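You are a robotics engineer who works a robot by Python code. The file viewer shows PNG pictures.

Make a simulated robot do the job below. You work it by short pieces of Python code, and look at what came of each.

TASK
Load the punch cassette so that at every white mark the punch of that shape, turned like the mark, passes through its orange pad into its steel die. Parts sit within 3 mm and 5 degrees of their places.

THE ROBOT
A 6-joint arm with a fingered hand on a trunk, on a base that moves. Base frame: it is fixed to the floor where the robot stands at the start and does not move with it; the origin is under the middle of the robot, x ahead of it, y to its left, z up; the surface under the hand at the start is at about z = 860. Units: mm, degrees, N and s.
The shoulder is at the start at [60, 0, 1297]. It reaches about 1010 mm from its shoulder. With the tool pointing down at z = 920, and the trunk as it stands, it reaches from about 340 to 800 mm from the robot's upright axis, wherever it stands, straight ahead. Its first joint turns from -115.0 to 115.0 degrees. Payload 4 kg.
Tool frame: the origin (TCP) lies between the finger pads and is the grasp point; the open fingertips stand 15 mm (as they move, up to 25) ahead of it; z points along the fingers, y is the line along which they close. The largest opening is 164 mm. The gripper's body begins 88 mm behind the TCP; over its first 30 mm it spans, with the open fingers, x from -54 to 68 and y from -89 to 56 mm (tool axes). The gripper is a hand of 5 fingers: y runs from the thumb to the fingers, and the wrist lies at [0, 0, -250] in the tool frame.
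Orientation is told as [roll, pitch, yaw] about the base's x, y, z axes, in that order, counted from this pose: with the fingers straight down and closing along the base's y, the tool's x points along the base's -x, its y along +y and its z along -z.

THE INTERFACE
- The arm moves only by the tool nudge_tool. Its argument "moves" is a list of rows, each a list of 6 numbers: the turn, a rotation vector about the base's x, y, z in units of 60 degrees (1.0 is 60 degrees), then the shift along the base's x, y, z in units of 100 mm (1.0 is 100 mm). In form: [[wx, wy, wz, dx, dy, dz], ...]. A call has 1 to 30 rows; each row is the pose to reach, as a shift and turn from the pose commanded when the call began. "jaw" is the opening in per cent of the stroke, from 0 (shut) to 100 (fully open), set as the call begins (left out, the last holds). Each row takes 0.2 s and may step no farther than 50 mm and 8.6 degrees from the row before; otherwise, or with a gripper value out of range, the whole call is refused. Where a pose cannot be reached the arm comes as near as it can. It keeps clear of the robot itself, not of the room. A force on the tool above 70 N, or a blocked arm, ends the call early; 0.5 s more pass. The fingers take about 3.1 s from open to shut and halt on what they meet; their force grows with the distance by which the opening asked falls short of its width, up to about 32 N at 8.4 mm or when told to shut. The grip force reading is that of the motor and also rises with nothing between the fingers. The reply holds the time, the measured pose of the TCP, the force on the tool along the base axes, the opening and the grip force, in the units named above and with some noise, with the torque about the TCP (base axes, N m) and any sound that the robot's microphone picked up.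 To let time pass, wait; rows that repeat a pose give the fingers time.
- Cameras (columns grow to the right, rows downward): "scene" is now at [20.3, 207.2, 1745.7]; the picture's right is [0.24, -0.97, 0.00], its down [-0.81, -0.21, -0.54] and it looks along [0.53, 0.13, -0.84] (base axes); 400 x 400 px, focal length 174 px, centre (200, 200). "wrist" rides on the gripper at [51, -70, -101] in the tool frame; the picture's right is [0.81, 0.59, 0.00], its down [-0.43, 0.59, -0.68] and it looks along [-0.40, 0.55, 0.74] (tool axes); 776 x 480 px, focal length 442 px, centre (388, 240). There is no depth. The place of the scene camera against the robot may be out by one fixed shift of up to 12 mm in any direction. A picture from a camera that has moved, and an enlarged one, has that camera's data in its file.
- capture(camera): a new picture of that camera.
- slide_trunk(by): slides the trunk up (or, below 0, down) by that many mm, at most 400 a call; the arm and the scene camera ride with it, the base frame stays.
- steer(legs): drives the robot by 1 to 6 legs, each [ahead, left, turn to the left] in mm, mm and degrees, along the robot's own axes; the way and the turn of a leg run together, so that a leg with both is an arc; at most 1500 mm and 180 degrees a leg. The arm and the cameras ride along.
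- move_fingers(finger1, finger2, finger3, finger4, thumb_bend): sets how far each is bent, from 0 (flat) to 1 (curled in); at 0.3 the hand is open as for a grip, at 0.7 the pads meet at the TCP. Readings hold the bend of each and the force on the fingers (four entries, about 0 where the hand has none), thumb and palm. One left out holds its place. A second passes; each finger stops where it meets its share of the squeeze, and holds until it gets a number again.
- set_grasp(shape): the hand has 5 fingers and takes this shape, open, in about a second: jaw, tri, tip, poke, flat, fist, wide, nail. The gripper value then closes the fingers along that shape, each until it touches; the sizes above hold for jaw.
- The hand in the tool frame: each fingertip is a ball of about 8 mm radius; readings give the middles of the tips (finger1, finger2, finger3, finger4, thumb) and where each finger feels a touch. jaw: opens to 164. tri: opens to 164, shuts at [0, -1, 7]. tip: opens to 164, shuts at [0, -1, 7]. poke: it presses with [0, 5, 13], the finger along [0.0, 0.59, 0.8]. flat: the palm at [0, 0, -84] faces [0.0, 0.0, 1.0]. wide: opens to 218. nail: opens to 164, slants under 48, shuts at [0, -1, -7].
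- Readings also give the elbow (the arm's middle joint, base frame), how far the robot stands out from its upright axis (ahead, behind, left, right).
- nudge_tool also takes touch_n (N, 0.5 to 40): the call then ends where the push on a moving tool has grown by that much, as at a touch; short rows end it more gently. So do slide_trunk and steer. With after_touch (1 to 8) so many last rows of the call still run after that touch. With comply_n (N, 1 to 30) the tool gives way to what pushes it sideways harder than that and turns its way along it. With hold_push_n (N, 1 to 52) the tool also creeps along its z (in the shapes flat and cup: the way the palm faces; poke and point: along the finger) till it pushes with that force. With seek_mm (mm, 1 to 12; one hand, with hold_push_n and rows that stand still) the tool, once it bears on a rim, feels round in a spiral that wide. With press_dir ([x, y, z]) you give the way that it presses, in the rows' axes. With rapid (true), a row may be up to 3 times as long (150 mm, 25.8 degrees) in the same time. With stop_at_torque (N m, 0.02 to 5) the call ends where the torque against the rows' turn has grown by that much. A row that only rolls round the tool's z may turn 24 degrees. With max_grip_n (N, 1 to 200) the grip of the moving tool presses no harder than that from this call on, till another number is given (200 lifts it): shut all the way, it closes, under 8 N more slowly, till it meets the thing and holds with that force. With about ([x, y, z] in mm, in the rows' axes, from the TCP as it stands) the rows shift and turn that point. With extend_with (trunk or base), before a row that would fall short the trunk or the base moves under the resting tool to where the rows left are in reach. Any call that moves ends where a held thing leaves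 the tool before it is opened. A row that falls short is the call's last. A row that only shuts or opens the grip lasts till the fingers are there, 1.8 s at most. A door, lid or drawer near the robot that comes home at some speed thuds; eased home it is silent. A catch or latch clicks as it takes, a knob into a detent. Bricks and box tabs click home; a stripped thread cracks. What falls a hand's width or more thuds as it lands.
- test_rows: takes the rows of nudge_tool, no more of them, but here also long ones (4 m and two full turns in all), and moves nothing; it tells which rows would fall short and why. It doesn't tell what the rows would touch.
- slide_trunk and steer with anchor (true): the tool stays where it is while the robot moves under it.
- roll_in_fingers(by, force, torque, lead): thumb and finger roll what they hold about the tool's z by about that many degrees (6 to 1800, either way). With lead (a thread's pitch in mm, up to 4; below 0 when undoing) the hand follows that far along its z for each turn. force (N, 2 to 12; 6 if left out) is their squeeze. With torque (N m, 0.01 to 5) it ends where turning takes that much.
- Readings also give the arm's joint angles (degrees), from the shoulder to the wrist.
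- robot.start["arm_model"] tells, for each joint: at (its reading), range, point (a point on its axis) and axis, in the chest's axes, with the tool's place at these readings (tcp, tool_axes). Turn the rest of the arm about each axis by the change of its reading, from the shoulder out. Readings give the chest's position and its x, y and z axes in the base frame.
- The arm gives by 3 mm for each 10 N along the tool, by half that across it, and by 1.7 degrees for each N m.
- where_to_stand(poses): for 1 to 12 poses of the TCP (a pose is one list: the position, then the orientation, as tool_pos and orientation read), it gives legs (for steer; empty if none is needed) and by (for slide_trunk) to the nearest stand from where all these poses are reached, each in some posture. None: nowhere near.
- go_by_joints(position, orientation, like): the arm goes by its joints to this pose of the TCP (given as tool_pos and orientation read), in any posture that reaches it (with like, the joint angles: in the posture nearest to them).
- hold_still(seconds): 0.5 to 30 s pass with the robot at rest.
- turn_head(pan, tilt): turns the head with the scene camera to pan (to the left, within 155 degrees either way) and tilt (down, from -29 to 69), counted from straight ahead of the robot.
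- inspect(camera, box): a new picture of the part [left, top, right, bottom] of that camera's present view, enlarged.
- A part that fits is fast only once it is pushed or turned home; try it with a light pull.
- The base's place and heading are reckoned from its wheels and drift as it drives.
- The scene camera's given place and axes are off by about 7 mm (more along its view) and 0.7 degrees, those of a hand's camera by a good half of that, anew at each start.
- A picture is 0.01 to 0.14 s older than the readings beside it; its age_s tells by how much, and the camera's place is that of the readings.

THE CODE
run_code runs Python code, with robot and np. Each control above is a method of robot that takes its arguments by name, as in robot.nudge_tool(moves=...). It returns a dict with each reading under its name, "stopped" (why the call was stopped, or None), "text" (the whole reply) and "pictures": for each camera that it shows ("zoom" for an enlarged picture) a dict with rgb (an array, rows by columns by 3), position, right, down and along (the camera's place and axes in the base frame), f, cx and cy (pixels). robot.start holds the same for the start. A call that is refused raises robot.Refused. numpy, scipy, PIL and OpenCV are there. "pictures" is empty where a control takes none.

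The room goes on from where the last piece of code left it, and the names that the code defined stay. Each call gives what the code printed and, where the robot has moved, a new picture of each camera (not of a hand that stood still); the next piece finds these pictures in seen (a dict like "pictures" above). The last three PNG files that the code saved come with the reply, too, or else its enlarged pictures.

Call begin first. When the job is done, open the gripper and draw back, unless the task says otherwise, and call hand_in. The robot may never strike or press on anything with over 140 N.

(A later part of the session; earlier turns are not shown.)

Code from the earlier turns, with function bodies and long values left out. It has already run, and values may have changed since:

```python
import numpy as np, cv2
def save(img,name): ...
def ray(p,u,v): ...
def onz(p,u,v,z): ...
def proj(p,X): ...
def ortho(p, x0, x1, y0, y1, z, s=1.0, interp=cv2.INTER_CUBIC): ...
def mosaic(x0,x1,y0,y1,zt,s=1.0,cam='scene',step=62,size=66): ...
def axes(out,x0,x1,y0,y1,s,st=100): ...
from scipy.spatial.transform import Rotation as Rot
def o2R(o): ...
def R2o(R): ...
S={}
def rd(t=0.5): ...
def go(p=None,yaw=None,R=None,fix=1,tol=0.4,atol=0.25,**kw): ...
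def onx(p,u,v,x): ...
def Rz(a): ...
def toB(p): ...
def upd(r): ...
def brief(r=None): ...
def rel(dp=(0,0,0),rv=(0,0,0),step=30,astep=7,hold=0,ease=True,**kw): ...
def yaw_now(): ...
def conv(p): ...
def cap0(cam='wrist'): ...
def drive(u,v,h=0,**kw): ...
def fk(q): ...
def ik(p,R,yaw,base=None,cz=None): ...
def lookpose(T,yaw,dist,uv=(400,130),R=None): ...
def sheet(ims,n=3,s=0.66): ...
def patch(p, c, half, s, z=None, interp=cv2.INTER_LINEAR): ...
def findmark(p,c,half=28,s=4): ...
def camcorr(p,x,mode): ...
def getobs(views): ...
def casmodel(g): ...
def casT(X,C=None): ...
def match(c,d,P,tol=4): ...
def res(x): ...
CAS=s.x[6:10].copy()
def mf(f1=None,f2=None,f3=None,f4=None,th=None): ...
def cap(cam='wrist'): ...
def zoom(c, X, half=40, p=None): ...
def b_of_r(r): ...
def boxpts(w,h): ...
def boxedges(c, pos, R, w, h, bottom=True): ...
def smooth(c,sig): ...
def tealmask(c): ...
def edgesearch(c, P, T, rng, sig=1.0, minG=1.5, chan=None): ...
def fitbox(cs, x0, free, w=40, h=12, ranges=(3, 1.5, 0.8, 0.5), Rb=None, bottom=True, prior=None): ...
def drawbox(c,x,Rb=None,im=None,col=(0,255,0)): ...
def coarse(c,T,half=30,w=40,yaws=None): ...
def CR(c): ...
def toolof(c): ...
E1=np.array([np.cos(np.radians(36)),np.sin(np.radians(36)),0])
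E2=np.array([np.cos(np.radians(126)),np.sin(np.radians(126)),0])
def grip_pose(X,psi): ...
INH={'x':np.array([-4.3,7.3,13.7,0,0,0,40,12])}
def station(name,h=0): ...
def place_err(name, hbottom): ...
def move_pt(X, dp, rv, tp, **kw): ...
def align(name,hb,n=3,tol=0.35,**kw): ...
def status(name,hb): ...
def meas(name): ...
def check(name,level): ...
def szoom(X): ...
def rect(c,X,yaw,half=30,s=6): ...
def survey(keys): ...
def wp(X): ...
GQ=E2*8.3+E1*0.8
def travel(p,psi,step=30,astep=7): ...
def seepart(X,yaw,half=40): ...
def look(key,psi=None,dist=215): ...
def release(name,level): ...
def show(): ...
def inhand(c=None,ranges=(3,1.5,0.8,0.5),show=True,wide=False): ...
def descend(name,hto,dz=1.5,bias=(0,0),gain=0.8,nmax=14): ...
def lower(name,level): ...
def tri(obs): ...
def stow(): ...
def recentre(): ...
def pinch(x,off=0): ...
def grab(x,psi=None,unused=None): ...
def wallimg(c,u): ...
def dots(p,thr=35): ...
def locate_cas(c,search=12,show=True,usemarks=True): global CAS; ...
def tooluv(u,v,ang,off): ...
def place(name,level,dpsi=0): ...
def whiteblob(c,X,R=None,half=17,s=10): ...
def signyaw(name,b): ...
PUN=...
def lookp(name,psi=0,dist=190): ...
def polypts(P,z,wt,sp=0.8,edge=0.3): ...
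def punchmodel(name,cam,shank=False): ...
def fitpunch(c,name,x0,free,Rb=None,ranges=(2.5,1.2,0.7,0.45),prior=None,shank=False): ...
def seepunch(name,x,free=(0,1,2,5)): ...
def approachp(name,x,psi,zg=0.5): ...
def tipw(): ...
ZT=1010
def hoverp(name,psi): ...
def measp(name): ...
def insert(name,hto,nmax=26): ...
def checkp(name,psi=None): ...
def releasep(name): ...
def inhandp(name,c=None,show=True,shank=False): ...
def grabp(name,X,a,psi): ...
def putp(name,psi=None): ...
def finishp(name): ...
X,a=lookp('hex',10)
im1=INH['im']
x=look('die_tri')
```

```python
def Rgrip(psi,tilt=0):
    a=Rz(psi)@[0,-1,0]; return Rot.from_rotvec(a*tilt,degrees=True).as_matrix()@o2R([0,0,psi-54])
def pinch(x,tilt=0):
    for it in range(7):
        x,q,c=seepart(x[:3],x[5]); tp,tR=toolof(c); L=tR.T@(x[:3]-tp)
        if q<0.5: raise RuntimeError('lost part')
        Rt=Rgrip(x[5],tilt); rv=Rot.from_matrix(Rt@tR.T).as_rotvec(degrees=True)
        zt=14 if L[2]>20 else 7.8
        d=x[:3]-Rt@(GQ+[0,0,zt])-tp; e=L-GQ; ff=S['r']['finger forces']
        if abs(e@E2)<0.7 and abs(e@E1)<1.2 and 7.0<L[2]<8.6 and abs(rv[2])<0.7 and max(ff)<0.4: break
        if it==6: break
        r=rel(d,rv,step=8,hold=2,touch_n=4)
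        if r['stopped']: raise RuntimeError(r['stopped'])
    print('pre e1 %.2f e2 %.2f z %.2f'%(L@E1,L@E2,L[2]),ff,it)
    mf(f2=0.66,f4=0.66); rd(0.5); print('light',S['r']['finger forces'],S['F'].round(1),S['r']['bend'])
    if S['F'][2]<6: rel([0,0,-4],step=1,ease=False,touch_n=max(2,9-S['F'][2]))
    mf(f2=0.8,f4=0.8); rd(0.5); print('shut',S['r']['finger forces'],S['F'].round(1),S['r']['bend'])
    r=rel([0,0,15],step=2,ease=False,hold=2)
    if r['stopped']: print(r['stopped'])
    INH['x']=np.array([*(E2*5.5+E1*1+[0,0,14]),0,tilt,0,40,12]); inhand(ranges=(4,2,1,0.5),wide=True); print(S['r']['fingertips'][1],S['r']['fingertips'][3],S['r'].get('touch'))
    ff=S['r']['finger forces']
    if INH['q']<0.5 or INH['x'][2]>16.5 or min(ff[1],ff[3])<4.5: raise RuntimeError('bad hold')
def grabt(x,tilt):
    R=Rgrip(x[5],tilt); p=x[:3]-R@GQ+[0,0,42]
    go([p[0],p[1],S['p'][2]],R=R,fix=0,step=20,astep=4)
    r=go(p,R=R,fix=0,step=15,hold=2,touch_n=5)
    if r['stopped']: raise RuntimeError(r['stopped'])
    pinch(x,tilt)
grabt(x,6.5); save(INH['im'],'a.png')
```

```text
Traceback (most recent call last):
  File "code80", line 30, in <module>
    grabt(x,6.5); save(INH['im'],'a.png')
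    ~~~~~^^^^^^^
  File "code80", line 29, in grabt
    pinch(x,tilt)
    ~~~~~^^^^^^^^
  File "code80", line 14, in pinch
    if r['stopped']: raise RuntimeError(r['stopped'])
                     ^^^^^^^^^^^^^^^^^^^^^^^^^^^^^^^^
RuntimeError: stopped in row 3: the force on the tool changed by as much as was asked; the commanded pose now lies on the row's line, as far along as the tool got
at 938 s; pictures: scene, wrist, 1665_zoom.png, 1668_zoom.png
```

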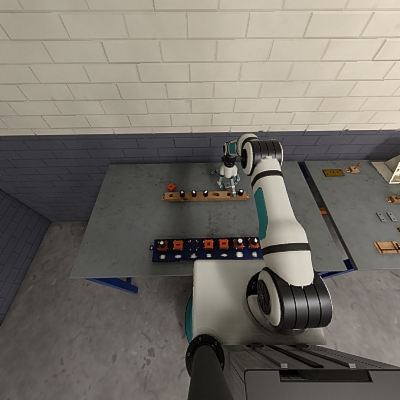

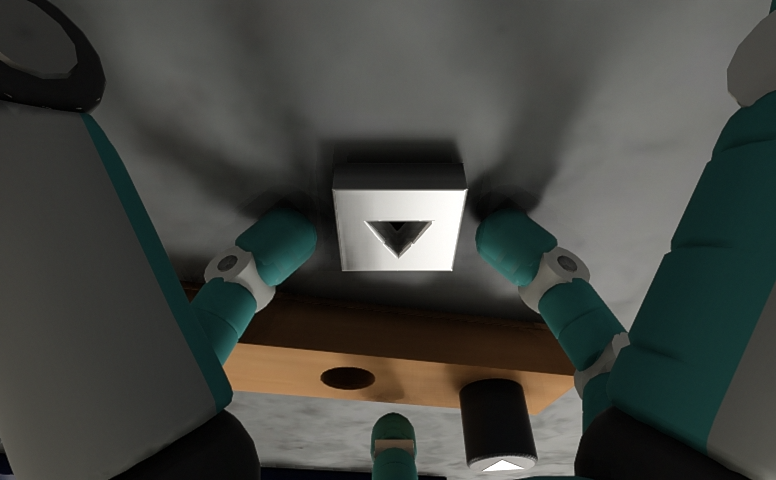

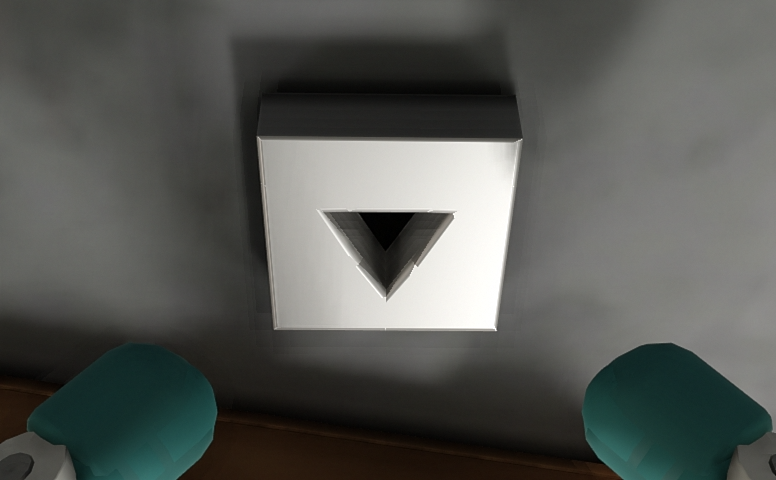

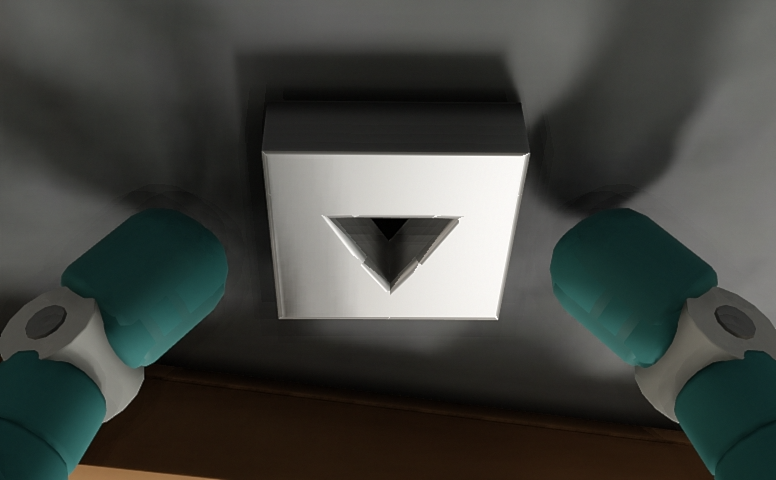

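```python
print(S['r']['text']); rd(); print(S['r']['finger forces'],S['r'].get('touch'),S['F'],S['M'])
xx,q,c=seepart(x[:3],x[5]); tp,tR=toolof(c); L=tR.T@(xx[:3]-tp); print(L@E1,L@E2,L[2],q,xx)
for t in S['r']['fingertips']: print((tp+tR@np.array(t)-[0,0,xx[2]-12]).round(1))
```

```text
time: 937.9
tool_pos: [811.5, 267.0, 874.6]
orientation: [5.3, -3.9, 171.7]
ft_force: [-0.6, -0.4, -0.2]
mean force: [0.02, 0.07, 2.5]
moment: [0.01, 0.02, -0.02]
opening: 124.1
grasp_force: 0.5
shape: fingers
bend: [0.0, 0.56, 0.0, 0.56, 0.0]
finger forces: [0.1, 0.0, 0.1, 0.4, 0.0, 0.0]
fingertips: [[111.6, -35.7, -11.1], [21.4, 29.0, 6.1], [-69.0, 95.2, -11.4], [-34.1, -11.4, 7.0], [-0.2, -118.8, -13.0]]
touch: [-, -, -, [-33.2, -15.7, 16.2], -]
joint angles: [-3.1, 72.4, 0.0, 59.5, -1.5, 54.4, 134.0]
elbow: [562.5, 95.0, 1368.0]
joints allow a turn about the tool's z of: [30.0, -300.0]
trunk travel left (down, up): [-825.0, 165.0]
robot x, y, heading: [225.1, -136.6, 32.1]
stands out: [836.0, 324.0, 308.0, 308.0]
chest position: [229.8, -131.1, 1296.7]
chest axes: [[0.8491, 0.5283, -0.0024], [-0.5283, 0.8491, -0.001], [0.0015, 0.0021, 1.0]]
head pan, tilt: [-0.1, 57.1]
stopped in row 3: the force on the tool changed by as much as was asked; the commanded pose now lies on the row's line, as far along as the tool got
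[0.0, 0.5, 0.0, 0.0, 0.0, 0.1] [None, [25.0, 25.6, 15.8], None, None, None] [ 0.10609998 -0.01851472  0.65      ] [ 0.00525472  0.00850811 -0.01      ]
1.603804572777485 7.651875596816312 7.906255305370758 0.9726027397260274 [ 822.22329075 -203.0721846   868.41368319    0.            0.
 -165.48253758   40.           12.        ]
[ 939.3 -243.4   19.2]
[ 827.2 -237.1   13.6]
[ 718.1 -227.8   43.8]
[ 809.2 -168.3   14. ]
[ 906.9 -107.9   20.8]
at 938 s; pictures: scene, wrist, 1673_zoom.png
```

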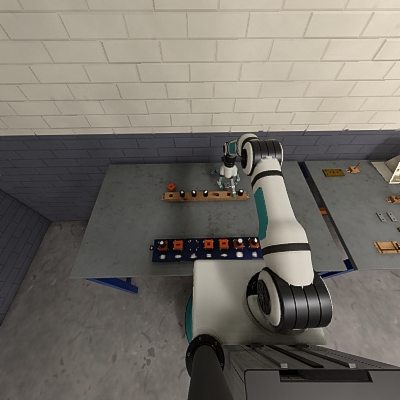

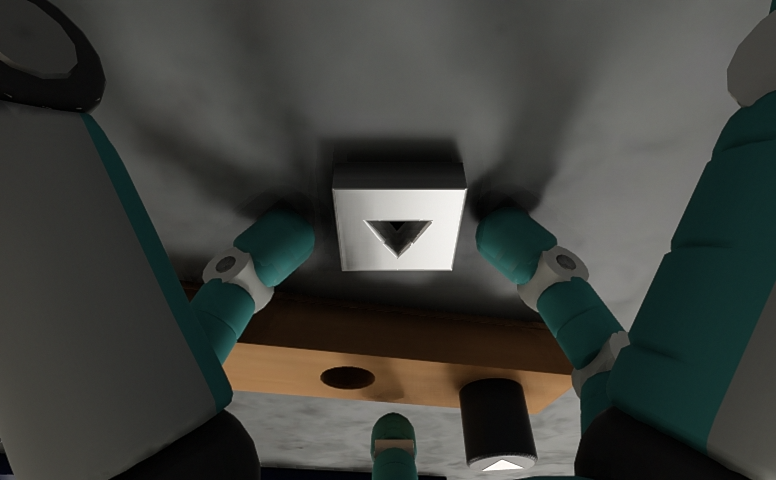

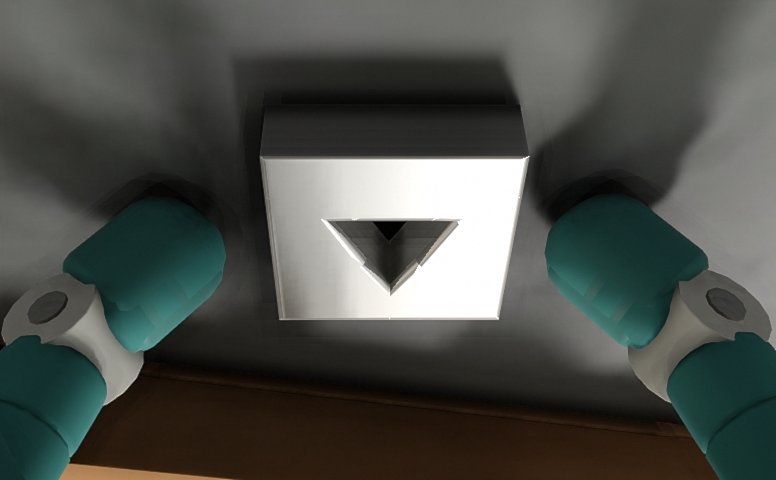

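```python
def shift_part(d,tilt):
    rel([0,0,1.0],hold=1)
    mf(f2=0.66,f4=0.66); rd(0.5); print('light',S['r']['finger forces'],S['F'].round(1),S['r']['bend'])
    mf(f2=0.76,f4=0.76); rd(0.5); print('shut',S['r']['finger forces'],S['F'].round(1),S['r']['bend'])
    r=rel([0,0,9],step=2,ease=False,hold=2)
    INH['x']=np.array([*(E2*5.5+E1*1+[0,0,14]),0,tilt,0,40,12]); inhand(ranges=(4,2,1,0.5),wide=True); print(INH['w'][:3])
    ff=S['r']['finger forces']
    if min(ff[1],ff[3])<3: raise RuntimeError('no hold')
    r=rel(d,step=6,hold=1,touch_n=5); print(r['stopped']); inhand(); print(INH['w'][:3])
    rel([0,0,-10],step=1,ease=False,touch_n=3); inhand(); print(INH['w'][:3])
    mf(f2=0.565,f4=0.565); X=INH['w'][:3].copy()
    rel([0,0,30],step=8,hold=2); return X
X=shift_part([65,0,0],6.5)
x,q,c=seepart(X,x[5]); print(x,q); save(INH['im'],'a.png')
```

```text
light [0.1, 7.4, 0.0, 11.8, 0.1, 0.0] [-2.8 -0.3 10. ] [0.0, 0.59, 0.0, 0.59, 0.0]
shut [0.1, 11.9, 0.0, 12.4, 0.1, 0.0] [-3.5 -0.2 11.4] [0.0, 0.59, 0.0, 0.59, 0.0]
in hand e1 0.90 e2 2.40 z 13.91 [0.9, 6.6, -1.8] q 0.83 ff [0.1, 6.6, 0.0, 6.7, 0.0, 0.0] F [-0.1  0.5 -0.9]
[ 827.09250064 -201.65888508  871.31923226]
None
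in hand e1 0.68 e2 2.34 z 14.43 [1.3, 6.8, -1.9] q 0.84 ff [0.0, 6.5, 0.1, 6.6, 0.0, 0.1] F [ 0.7  0.6 -1.8]
[ 891.17860036 -201.29840653  872.41295479]
in hand e1 0.89 e2 2.35 z 13.85 [-0.1, 8.0, -1.8] q 0.82 ff [0.1, 7.0, 0.0, 6.8, 0.0, 0.1] F [-1.1  0.2  0. ]
[ 892.51156376 -201.44502441  870.08699847]
[ 890.00749704 -201.25881104  868.32124596    0.            0.
 -166.55453845   40.           12.        ] 0.9383561643835616
at 953 s; pictures: scene, wrist, a.png
```

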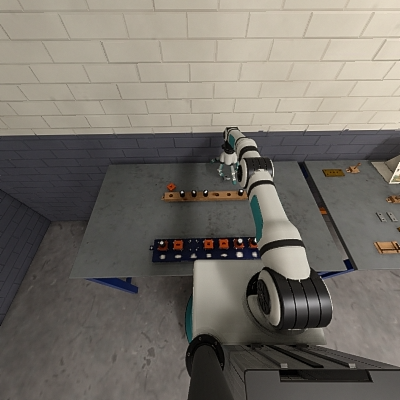

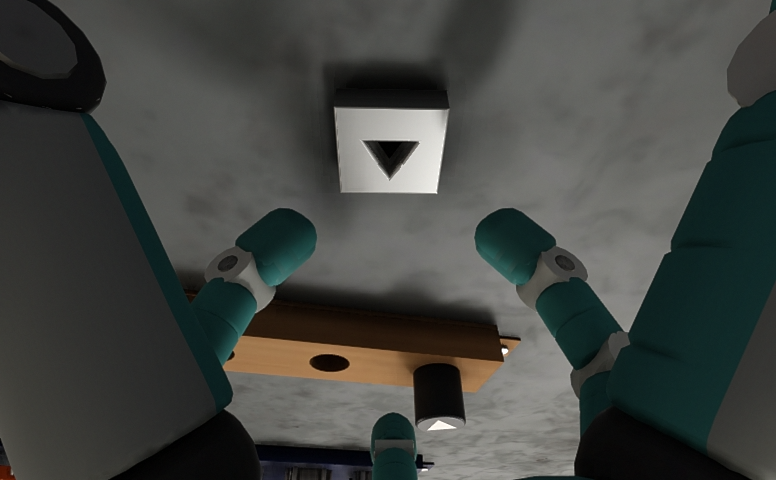

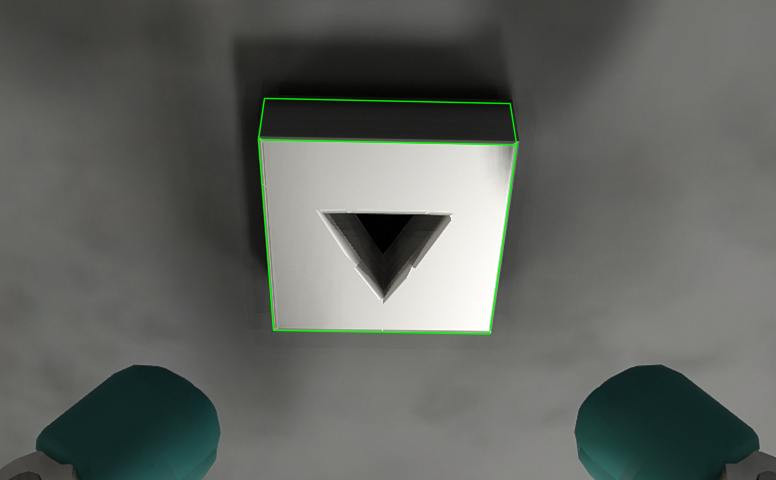

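```python
R=Rgrip(x[5],0); p=x[:3]-R@GQ+[0,0,8]; print(ik(p,R,x[5]-54), ik([p[0],p[1],ZT],R,x[5]-54))
grabt(x,0); recentre(); save(INH['im'],'a.png')
```

```text
(array([-2.53004398e+00,  8.27158838e+01,  3.86640752e+01, -8.05894621e-02,
        5.86848637e+01,  1.33526703e+02]), np.float64(22.315136345700246)) (array([-2.54180544e+00,  6.67624211e+01,  4.90365074e+01, -7.69963256e-02,
        6.42659035e+01,  1.33530311e+02]), np.float64(16.734096498051088))
Traceback (most recent call last):
  File "code83", line 3, in <module>
    grabt(x,0); recentre(); save(INH['im'],'a.png')
    ~~~~~^^^^^
  File "code80", line 29, in grabt
    pinch(x,tilt)
    ~~~~~^^^^^^^^
  File "code80", line 14, in pinch
    if r['stopped']: raise RuntimeError(r['stopped'])
                     ^^^^^^^^^^^^^^^^^^^^^^^^^^^^^^^^
RuntimeError: stopped in row 2: the held thing left the tool; the commanded pose is now the measured one
at 959 s; pictures: scene, wrist, 1697_zoom.png, 1700_zoom.png, 1703_zoom.png
```

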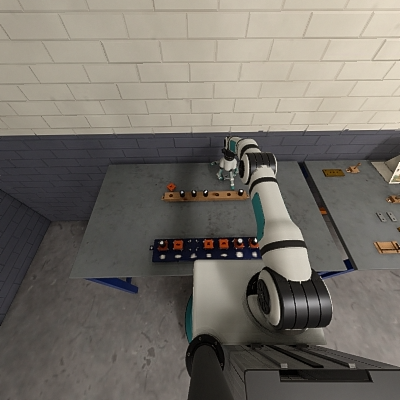

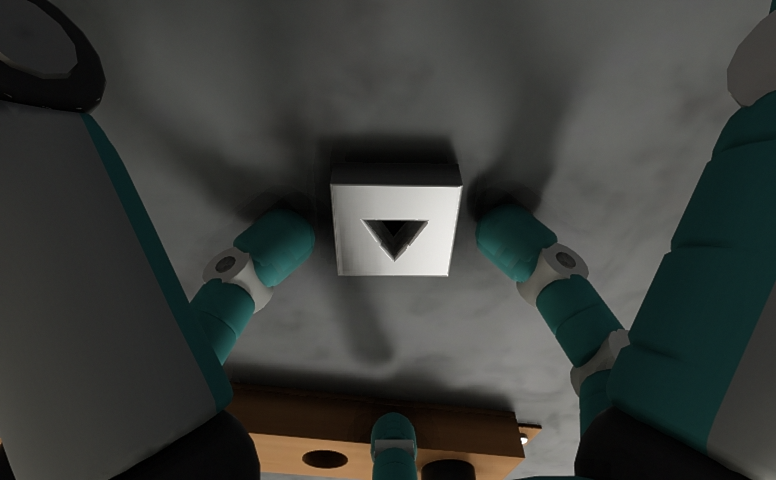

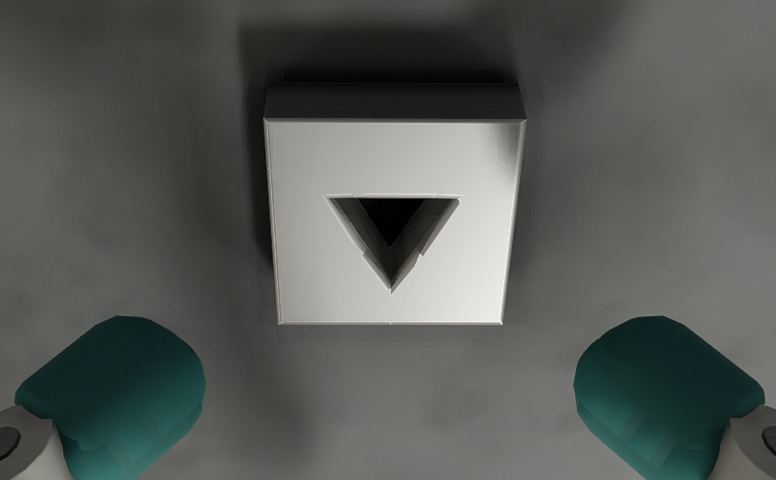

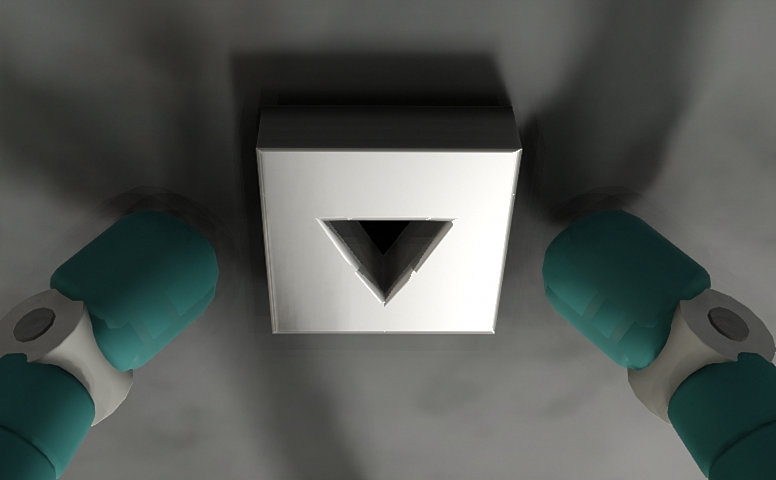

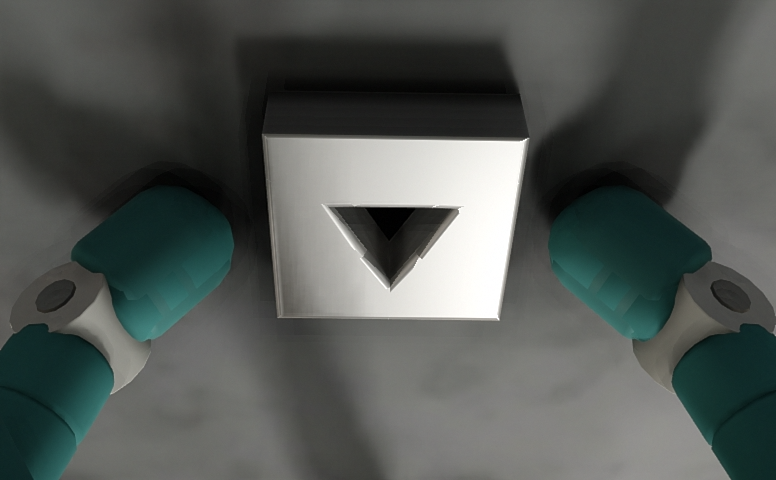

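```python
rd(); print(S['r']['finger forces'],S['F']); rel([0,0,1.5],hold=1); pinch(x,0); recentre(); save(INH['im'],'a.png')
```

```text
[0.0, 0.0, 0.0, 0.0, 0.1, 0.0] [-0.07783504  0.48295104  0.21      ]
Traceback (most recent call last):
  File "code84", line 2, in <module>
    rd(); print(S['r']['finger forces'],S['F']); rel([0,0,1.5],hold=1); pinch(x,0); recentre(); save(INH['im'],'a.png')
                                                                        ~~~~~^^^^^
  File "code80", line 14, in pinch
    if r['stopped']: raise RuntimeError(r['stopped'])
                     ^^^^^^^^^^^^^^^^^^^^^^^^^^^^^^^^
RuntimeError: stopped in row 2: the held thing left the tool; the commanded pose is now the measured one
at 963 s; pictures: scene, wrist, 1709_zoom.png, 1712_zoom.png, 1715_zoom.png
```

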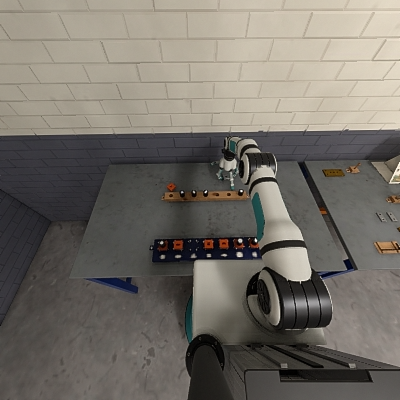

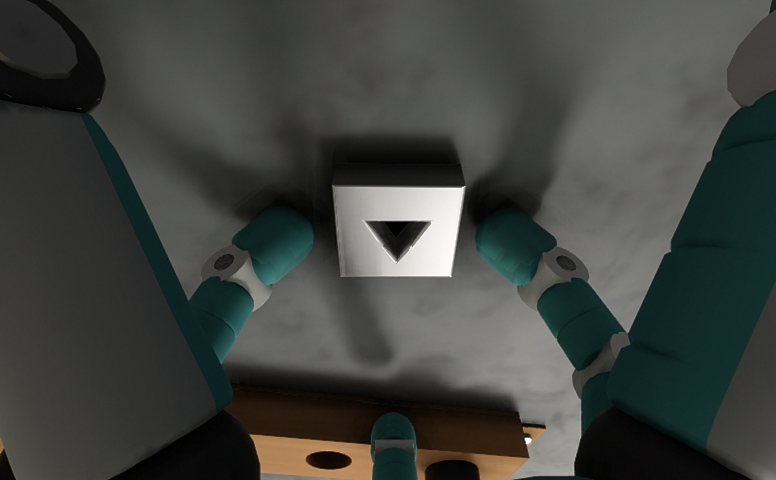

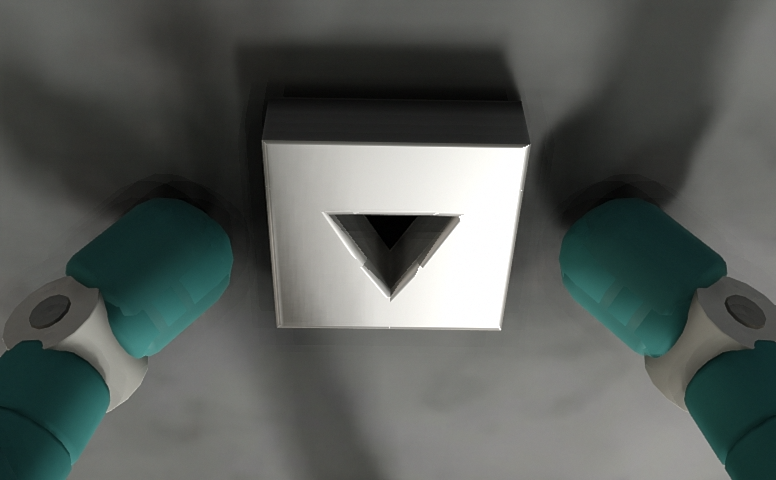

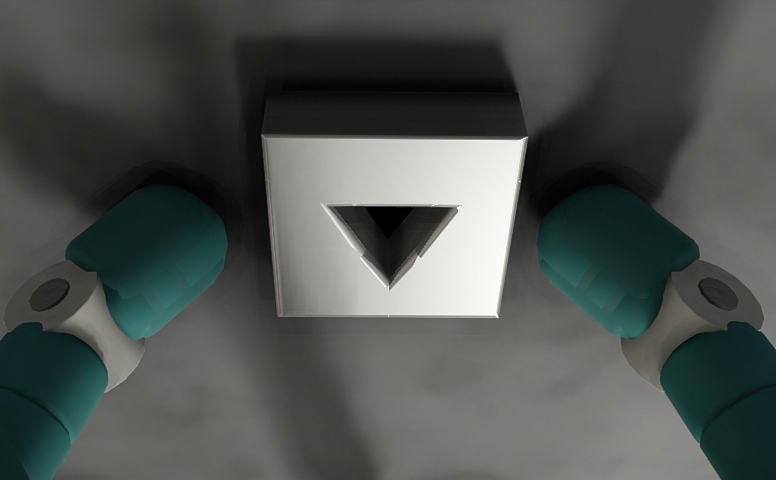

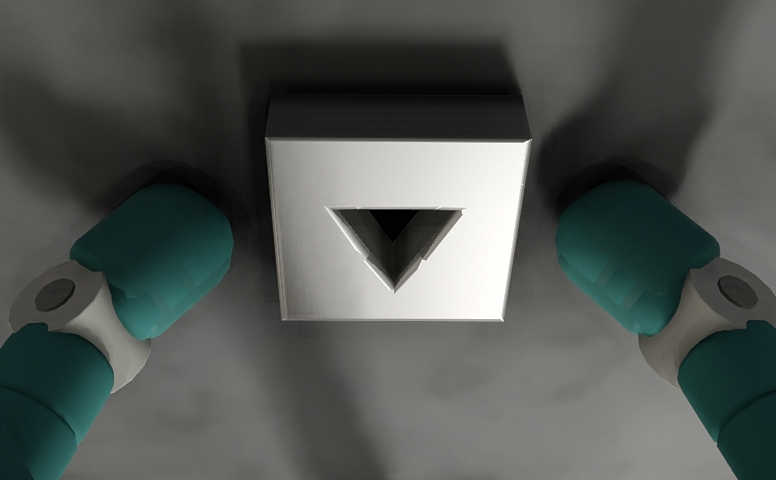

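```python
def squeeze(tilt=0):
    mf(f2=0.66,f4=0.66); rd(0.5); print('light',S['r']['finger forces'],S['F'].round(1),S['r']['bend'])
    if S['F'][2]<6: rel([0,0,-4],step=1,ease=False,touch_n=max(2,9-S['F'][2]))
    mf(f2=0.8,f4=0.8); rd(0.5); print('shut',S['r']['finger forces'],S['F'].round(1),S['r']['bend'])
    r=rel([0,0,15],step=2,ease=False,hold=2)
    if r['stopped']: print(r['stopped'])
    INH['x']=np.array([*(E2*5.5+E1*1+[0,0,14]),0,tilt,0,40,12]); inhand(ranges=(4,2,1,0.5),wide=True); print(S['r']['fingertips'][1],S['r']['fingertips'][3],S['r'].get('touch'))
    ff=S['r']['finger forces']
    if INH['q']<0.5 or INH['x'][2]>16.5 or min(ff[1],ff[3])<4.5: raise RuntimeError('bad hold')
rd(); x,q,c=seepart(x[:3],x[5]); tp,tR=toolof(c); L=tR.T@(x[:3]-tp); print(L@E1,L@E2,L[2],q,S['r']['finger forces'],S['o'],x)
if abs(L@E2-8.3)<1.1 and abs(L@E1-0.8)<1.6 and L[2]<9: squeeze(); recentre()
save(INH['im'],'a.png')
```

```text
1.5424030120278378 9.06438583247391 8.75699226471071 0.863013698630137 [0.1, 0.0, 0.0, 1.9, 0.0, 0.0] [0.000e+00 1.000e-01 1.394e+02] [ 890.92722826 -202.44378605  868.65074386    0.            0.
 -166.50428928   40.           12.        ]
light [0.0, 11.6, 0.0, 3.1, 0.0, 0.1] [-0.9 -2.1  8.4] [0.0, 0.61, 0.0, 0.58, 0.0]
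shut [0.0, 10.5, 0.1, 11.9, 0.1, 0.0] [-0.6 -2.5 10.2] [0.0, 0.61, 0.0, 0.57, 0.0]
in hand e1 1.82 e2 1.67 z 11.57 [-1.8, 1.6, 5.2] q 0.63 ff [0.0, 5.7, 0.0, 5.7, 0.1, 0.1] F [-0.4  0.4 -1.4]
[14.1, 13.2, 11.3] [-30.9, -12.4, 12.9] [None, [8.5, 9.7, 10.6], None, [-26.1, -9.0, 12.6], None]
at 969 s; pictures: scene, wrist, a.png
```

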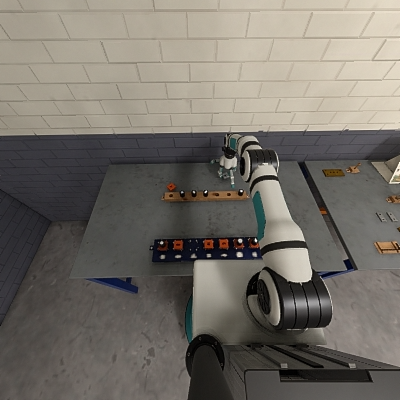

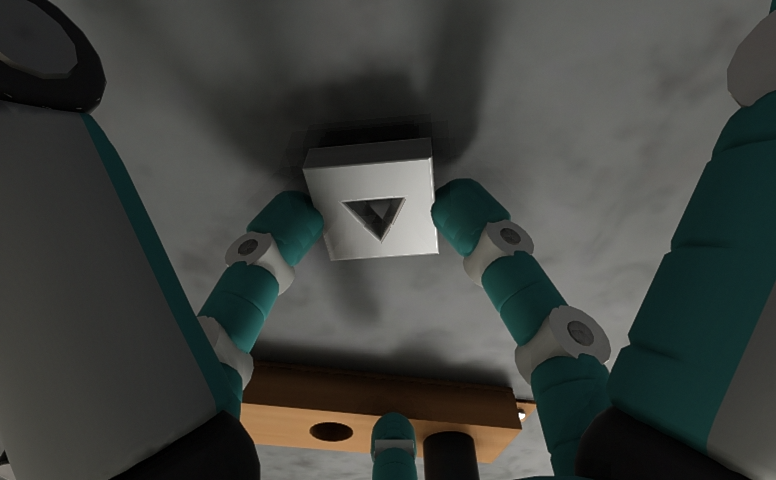

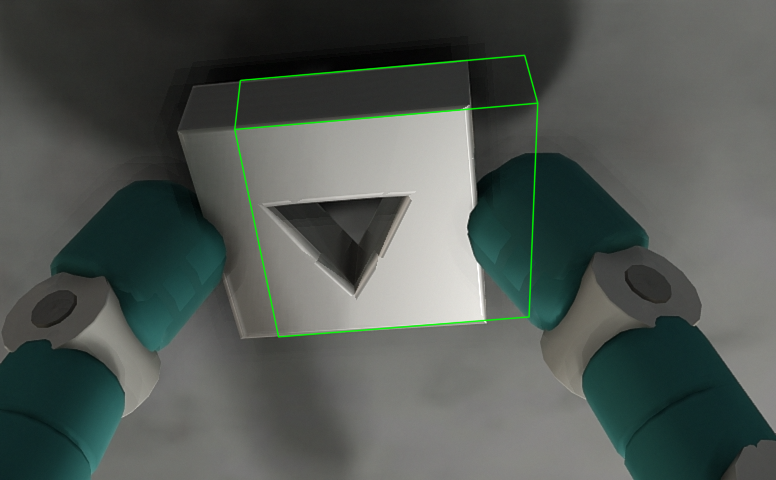

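```python
r=rel([0,0,-14],step=1,ease=False,touch_n=3); print(r['stopped'])
mf(f2=0.54,f4=0.54); rel([0,0,8],step=4,hold=2); mf(f2=0.555,f4=0.555); rd()
c=cap(); tp,tR=toolof(c); X=tp+tR@(GQ+[0,0,20]); X[2]=868.4; z=zoom(c,X,45); b=coarse(z,X,half=14); print(b)
x,e,q=fitbox([z],[b[1],b[2],868.4,0,0,b[3]-180],[0,1,2,5]); print(x,q)
def centre(x,zt,n=4):
    for it in range(n+1):
        x,q,c=seepart(x[:3],x[5]); tp,tR=toolof(c); L=tR.T@(x[:3]-tp); e=L-GQ
        Rt=Rgrip(x[5],0); rv=Rot.from_matrix(Rt@tR.T).as_rotvec(degrees=True); d=x[:3]-Rt@(GQ+[0,0,zt])-tp
        print(' c e1 %.2f e2 %.2f z %.2f'%(L@E1,L@E2,L[2]),rv.round(1),'q %.2f'%q,S['r']['finger forces'])
        if it==n or (abs(e@E2)<0.7 and abs(e@E1)<1.0 and abs(L[2]-zt)<0.9 and abs(rv[2])<0.7): break
        rel(d,rv,step=6,hold=2,touch_n=4)
    return x
x=centre(x,11.5)
r=rel([0,0,-7],step=1,ease=False,touch_n=2.5); print(r['stopped']); x=centre(x,0,0); print(S['r']['fingertips'],S['r'].get('touch'))
save(INH['im'],'a.png')
```

```text
stopped in row 12: the force on the tool changed by as much as was asked; the commanded pose now lies on the row's line, as far along as the tool got
(np.float32(180.24786), np.float64(893.9405373751645), np.float64(-192.8552590396472), np.float64(22.0))
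[ 893.88930954 -193.10922559  868.11189874    0.            0.
 -158.38190119   40.           12.        ] 0.8904109589041096
 c e1 -5.64 e2 3.01 z 21.46 [ 0.  -0.   8.1] q 0.90 [0.0, 0.0, 0.0, 0.1, 0.0, 0.0]
 c e1 1.61 e2 8.83 z 11.90 [-0.1  0.1  0.1] q 0.79 [0.0, 0.1, 0.0, 0.2, 0.1, 0.1]
stopped in row 7: the force on the tool changed by as much as was asked; the commanded pose now lies on the row's line, as far along as the tool got
 c e1 0.87 e2 8.90 z 8.06 [-0.1  0.2  0.1] q 0.81 [0.0, 0.6, 0.1, 0.1, 0.0, 0.0]
[[111.6, -35.7, -11.1], [23.7, 30.9, 5.9], [-69.0, 95.2, -11.4], [-37.8, -13.0, 6.1], [-0.2, -118.8, -13.0]] [None, [21.0, 32.0, 16.2], None, None, None]
at 979 s; pictures: scene, wrist, a.png
```

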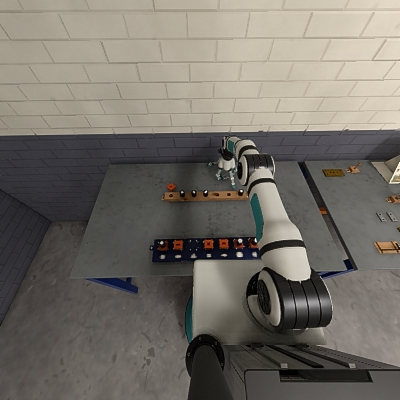

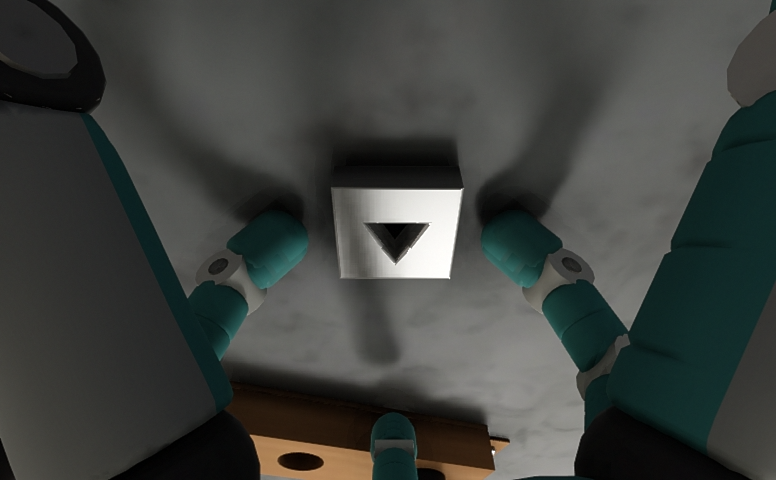

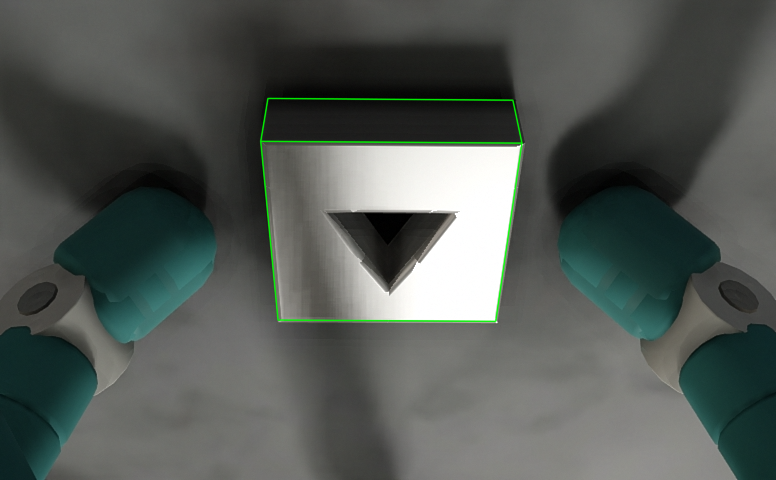

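```python
rel([0,0,1.6],hold=2); x=centre(x,0,0)
if max(S['r']['finger forces'])>0.3: rel([0,0,0.8],hold=2); x=centre(x,0,0)
squeeze(); save(INH['im'],'a.png')
```

```text
c e1 0.96 e2 8.26 z 9.08 [-0.   0.2  0.1] q 0.82 [0.0, 0.0, 0.0, 0.0, 0.1, 0.0]
light [0.1, 6.7, 0.0, 13.2, 0.1, 0.0] [-2.6 -0.5  8.1] [0.0, 0.6, 0.0, 0.59, 0.0]
shut [0.0, 7.8, 0.0, 13.4, 0.0, 0.1] [-3.1 -0.2  9.1] [0.0, 0.59, 0.0, 0.59, 0.0]
in hand e1 0.45 e2 4.35 z 14.43 [1.6, 0.8, 1.0] q 0.79 ff [0.0, 6.8, 0.0, 6.7, 0.0, 0.0] F [-0.2  0.1 -1.3]
[17.6, 18.7, 12.4] [-23.6, -10.9, 14.2] [None, [12.9, 16.3, 12.3], None, [-20.2, -8.3, 12.9], None]
at 985 s; pictures: scene, wrist, a.png
```

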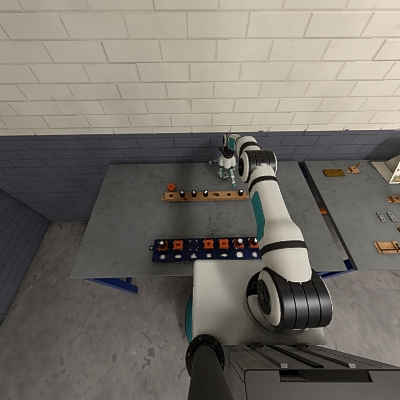

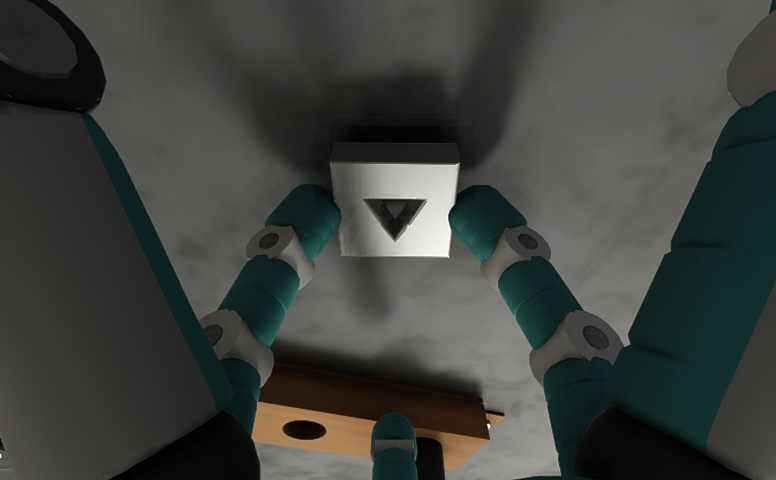

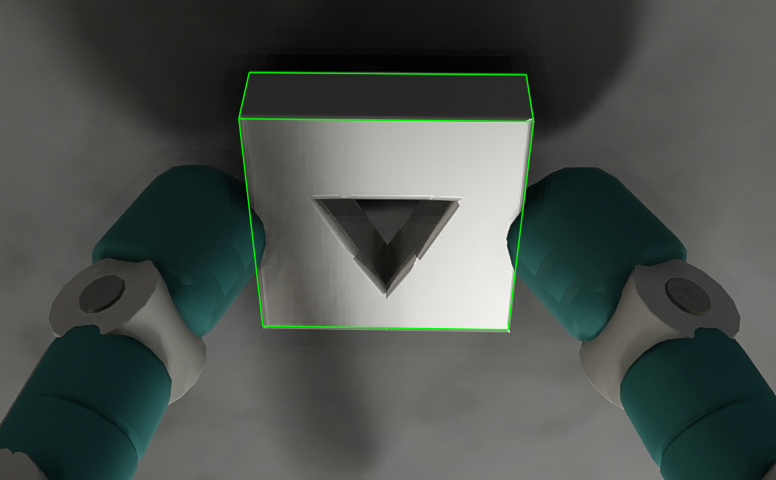

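```python
travel([650,-190,ZT],0,step=18,astep=5); rd(); inhand()
drive(25,-60); rd(); print(S['base']); inhand()
place('tri',1); show()
```

```text
in hand e1 0.49 e2 3.71 z 14.05 [2.0, -1.8, 1.0] q 0.84 ff [0.0, 6.6, 0.0, 6.7, 0.0, 0.0] F [ 0.   0.1 -1.2]
[ 29.9220425  -59.26484095  -0.1       ]
in hand e1 0.49 e2 3.97 z 14.44 [2.1, -2.0, 1.2] q 0.82 ff [0.0, 6.6, 0.0, 6.8, 0.0, 0.0] F [ 0.1  0.2 -1.3]
cas [435.9  -75.81 875.13   2.27] n 13 marks 3 rms 0.39 vote 14.8/3.4 
in hand e1 0.54 e2 3.63 z 13.99 [1.7, -1.6, 0.9] q 0.83 ff [0.0, 6.7, 0.0, 6.7, 0.0, 0.1] F [ 0.2 -0.  -0.9]
  bottom [-1.23, -0.47, 24.38] rv [-0.3, 0.3, 0.0] pitch -1.7 z 14.0 F [0.3, -0.0, -1.3] q 0.84 
  bottom [0.4, -0.67, 21.12] rv [-0.3, 0.4, 0.1] pitch -1.7 z 14.0 F [0.1, -0.2, -2.3] q 0.84 
  bottom [-0.1, -0.69, 19.5] rv [-0.3, 0.3, 0.0] pitch -1.7 z 13.9 F [-0.4, -0.3, -1.0] q 0.84 
  bottom [-0.03, 0.23, 20.18] rv [-0.2, 0.4, 0.1] pitch -1.7 z 14.0 F [-0.2, 0.1, -0.9] q 0.84 
  bottom [-0.26, 0.04, 18.14] rv [-0.2, 0.4, 0.1] pitch -1.7 z 13.9 F [0.3, 0.3, -1.6] q 0.84 
  bottom [-0.32, 1.05, 17.01] rv [-0.3, 0.3, 0.0] pitch -1.7 z 13.9 F [0.5, -0.7, -1.3] q 0.84 
  bottom [0.46, -0.11, 16.98] rv [-0.4, 0.3, -0.0] pitch -1.7 z 14.0 F [0.2, -0.1, -1.6] q 0.84 
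  bottom [0.5, -0.1, 15.61] rv [-0.4, 0.2, 0.1] pitch -1.5 z 13.9 F [-0.2, 0.6, -0.9] q 0.84 
  bottom [0.39, 0.68, 13.53] rv [-0.2, 0.3, 0.2] pitch -1.6 z 14.0 F [-0.1, 0.2, -2.0] q 0.84 
  bottom [0.37, 0.69, 13.54] rv [-0.2, 0.3, 0.2] pitch -1.6 z 14.0 F [-0.1, 0.2, -2.0] q 0.84 
  bottom [-0.18, 0.61, 10.22] rv [-0.4, 0.5, 0.1] pitch -1.7 z 13.9 F [0.8, -0.1, -1.1] q 0.82 
  bottom [-0.16, -0.12, 6.79] rv [-0.2, 0.3, 0.1] pitch -1.7 z 14.0 F [0.3, 1.0, -0.8] q 0.83 
  bottom [-0.0, -0.1, 2.42] rv [-0.2, 0.4, 0.1] pitch -1.7 z 14.1 F [0.8, 0.6, -1.2] q 0.82 
  bottom [-0.05, -0.09, 2.52] rv [-0.2, 0.4, 0.1] pitch -1.7 z 14.1 F [1.1, 1.0, -1.2] q 0.80 
  bottom [-0.01, -0.12, 1.22] rv [-0.2, 0.4, 0.1] pitch -1.7 z 14.1 F [0.9, 0.8, -1.0] q 0.80 
  bottom [0.24, -0.21, 0.14] rv [0.2, 0.3, 0.1] pitch -1.7 z 13.9 F [0.4, 0.7, 0.2] q 0.79 
cas [436.48 -74.84 872.15   2.27] n 19 marks 0 rms 0.34 vote 20.3/1.3 
seat tri 1 [ 0.67 -0.1   0.24] [-0.2 -0.2 -0.1] q 0.97
at 1019 s; pictures: scene, wrist, a.png
```

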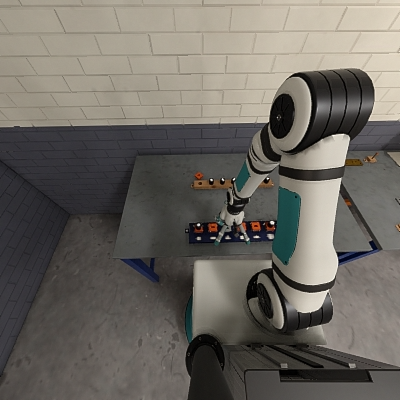

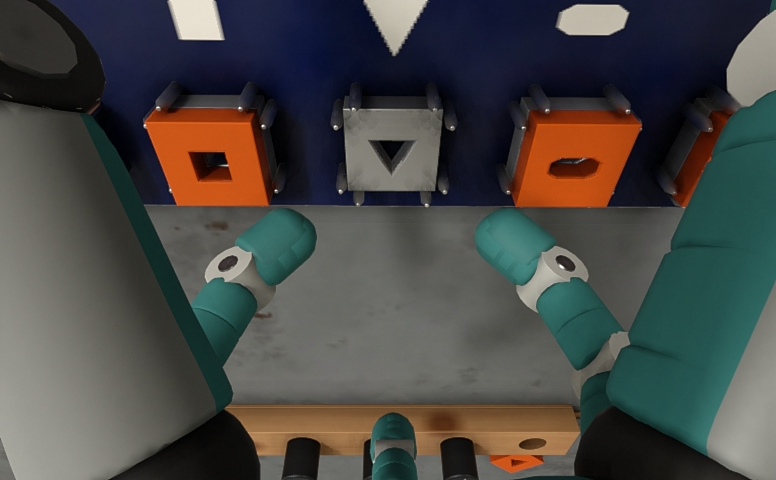

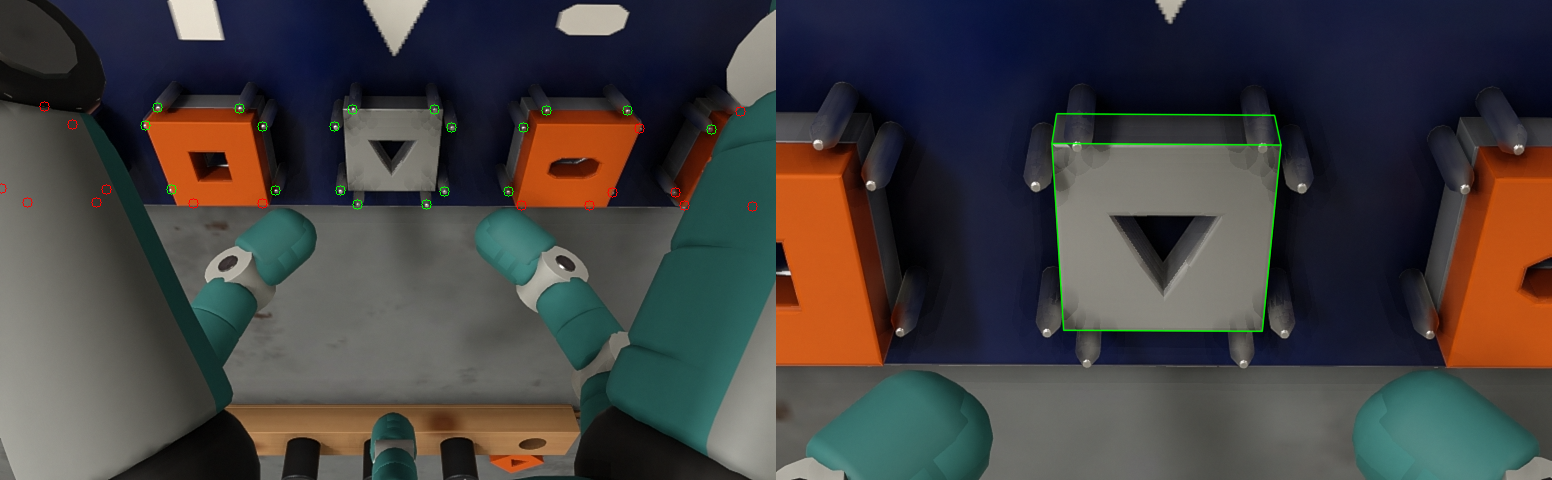

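```python
stow(); drive(105,50); print(S['base'])
x=look('pad_tri',psi=-46); print(brief())
R=Rgrip(x[5],0); tp=x[:3]-R@(GQ+[0,0,7])
print('rack corners',wp([763,162,882]).round(),wp([715,162,882]).round(),wp([765,60,882]).round(),'square punch',wp(PUN['square']).round())
for t in S['r']['fingertips']: print((tp+R@np.array(t)).round())
save(np.hstack([INH['rect'],INH['im']]),'a.png')
```

```text
[105.55516148  53.87065884   0.        ]
look pad_tri [807.5 145.1 868.7 -44.8] off [ 1.9 -2. ] score 180 q 1.00
t=1029 p=[795.3, 153.5, 961.1] o=[0.1, 0.2, -100.0] F=[-0.2, -0.3, -0.1] M=[0.04, -0.03, -0.01] open=124.1 grip=0.1 q=[-9.0, 56.3, 0.0, 76.8, 0.2, 46.6, 19.0] stop=None
rack corners [752. 175. 882.] [704. 174. 882.] [756.  73. 882.] square punch [732.  72. 914.]
[783. 266. 887.]
[834. 166. 869.]
[885.  68. 887.]
[785. 117. 869.]
[684. 168. 889.]
at 1029 s; pictures: scene, wrist, a.png
```

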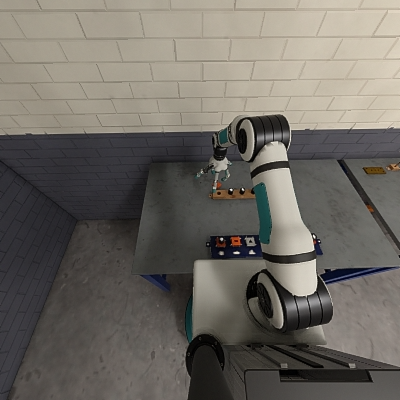

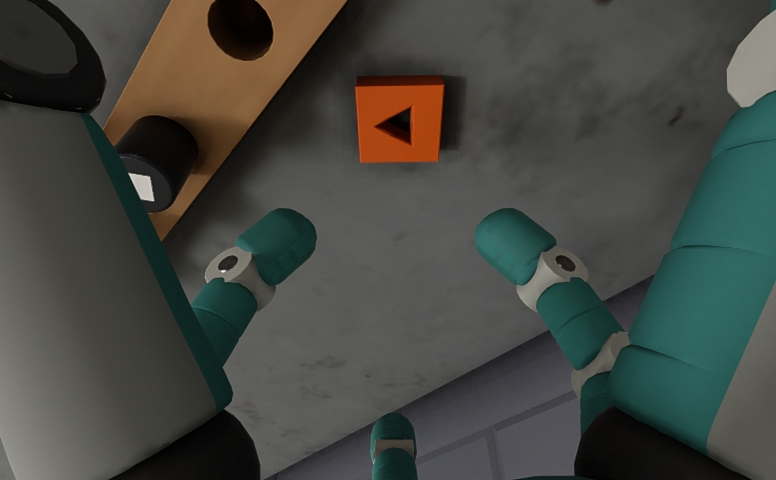

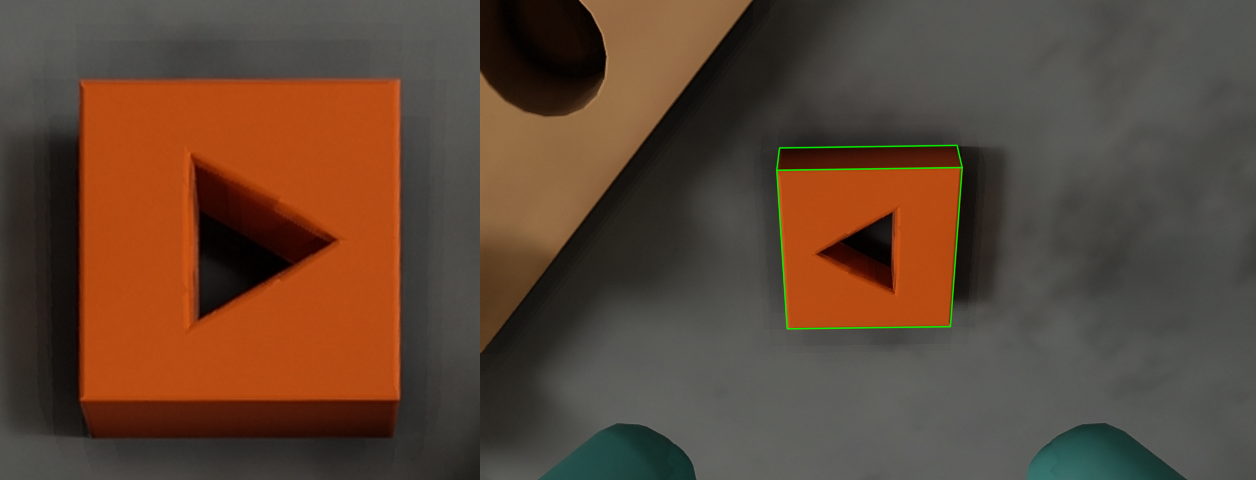

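```python
def lower(name,level):
    h0=12*(level-1); bias=(Rz(CAS[3]+INH['dpsi'])@[0.3,0,0])[:2]
    s=descend(name,13.3,dz=1.7,bias=bias,nmax=22)
    if s=='ok' and level==1: s=descend(name,1.5,dz=3.5,bias=bias)
    if s!='ok': show(); raise RuntimeError(s)
    r=rel([0,0,-5],step=1,ease=False,touch_n=2.5); rd(); b=meas(name)[0]
    if b[2]>h0+1.2: show(); raise RuntimeError('not down')
    release(name,level)
grabt(x,0); recentre(); save(INH['im'],'a.png')
```

```text
pre e1 1.17 e2 8.57 z 7.84 [0.1, 0.0, 0.1, 0.0, 0.1, 0.0] 3
light [0.0, 6.5, 0.0, 11.5, 0.0, 0.0] [ 0.1 -1.2  8.4] [0.0, 0.6, 0.0, 0.59, 0.0]
shut [0.0, 7.5, 0.1, 13.1, 0.0, 0.0] [ 0.5 -1.6  9.5] [0.0, 0.6, 0.0, 0.58, 0.0]
in hand e1 -0.78 e2 5.48 z 14.09 [2.4, -1.1, 1.3] q 0.87 ff [0.0, 6.6, 0.0, 6.5, 0.1, 0.1] F [ 0.1 -0.1 -0.2]
[16.2, 18.2, 12.7] [-26.7, -11.4, 14.3] [None, [11.2, 15.3, 11.5], None, [-20.9, -7.7, 14.2], None]
at 1041 s; pictures: scene, wrist, a.png
```

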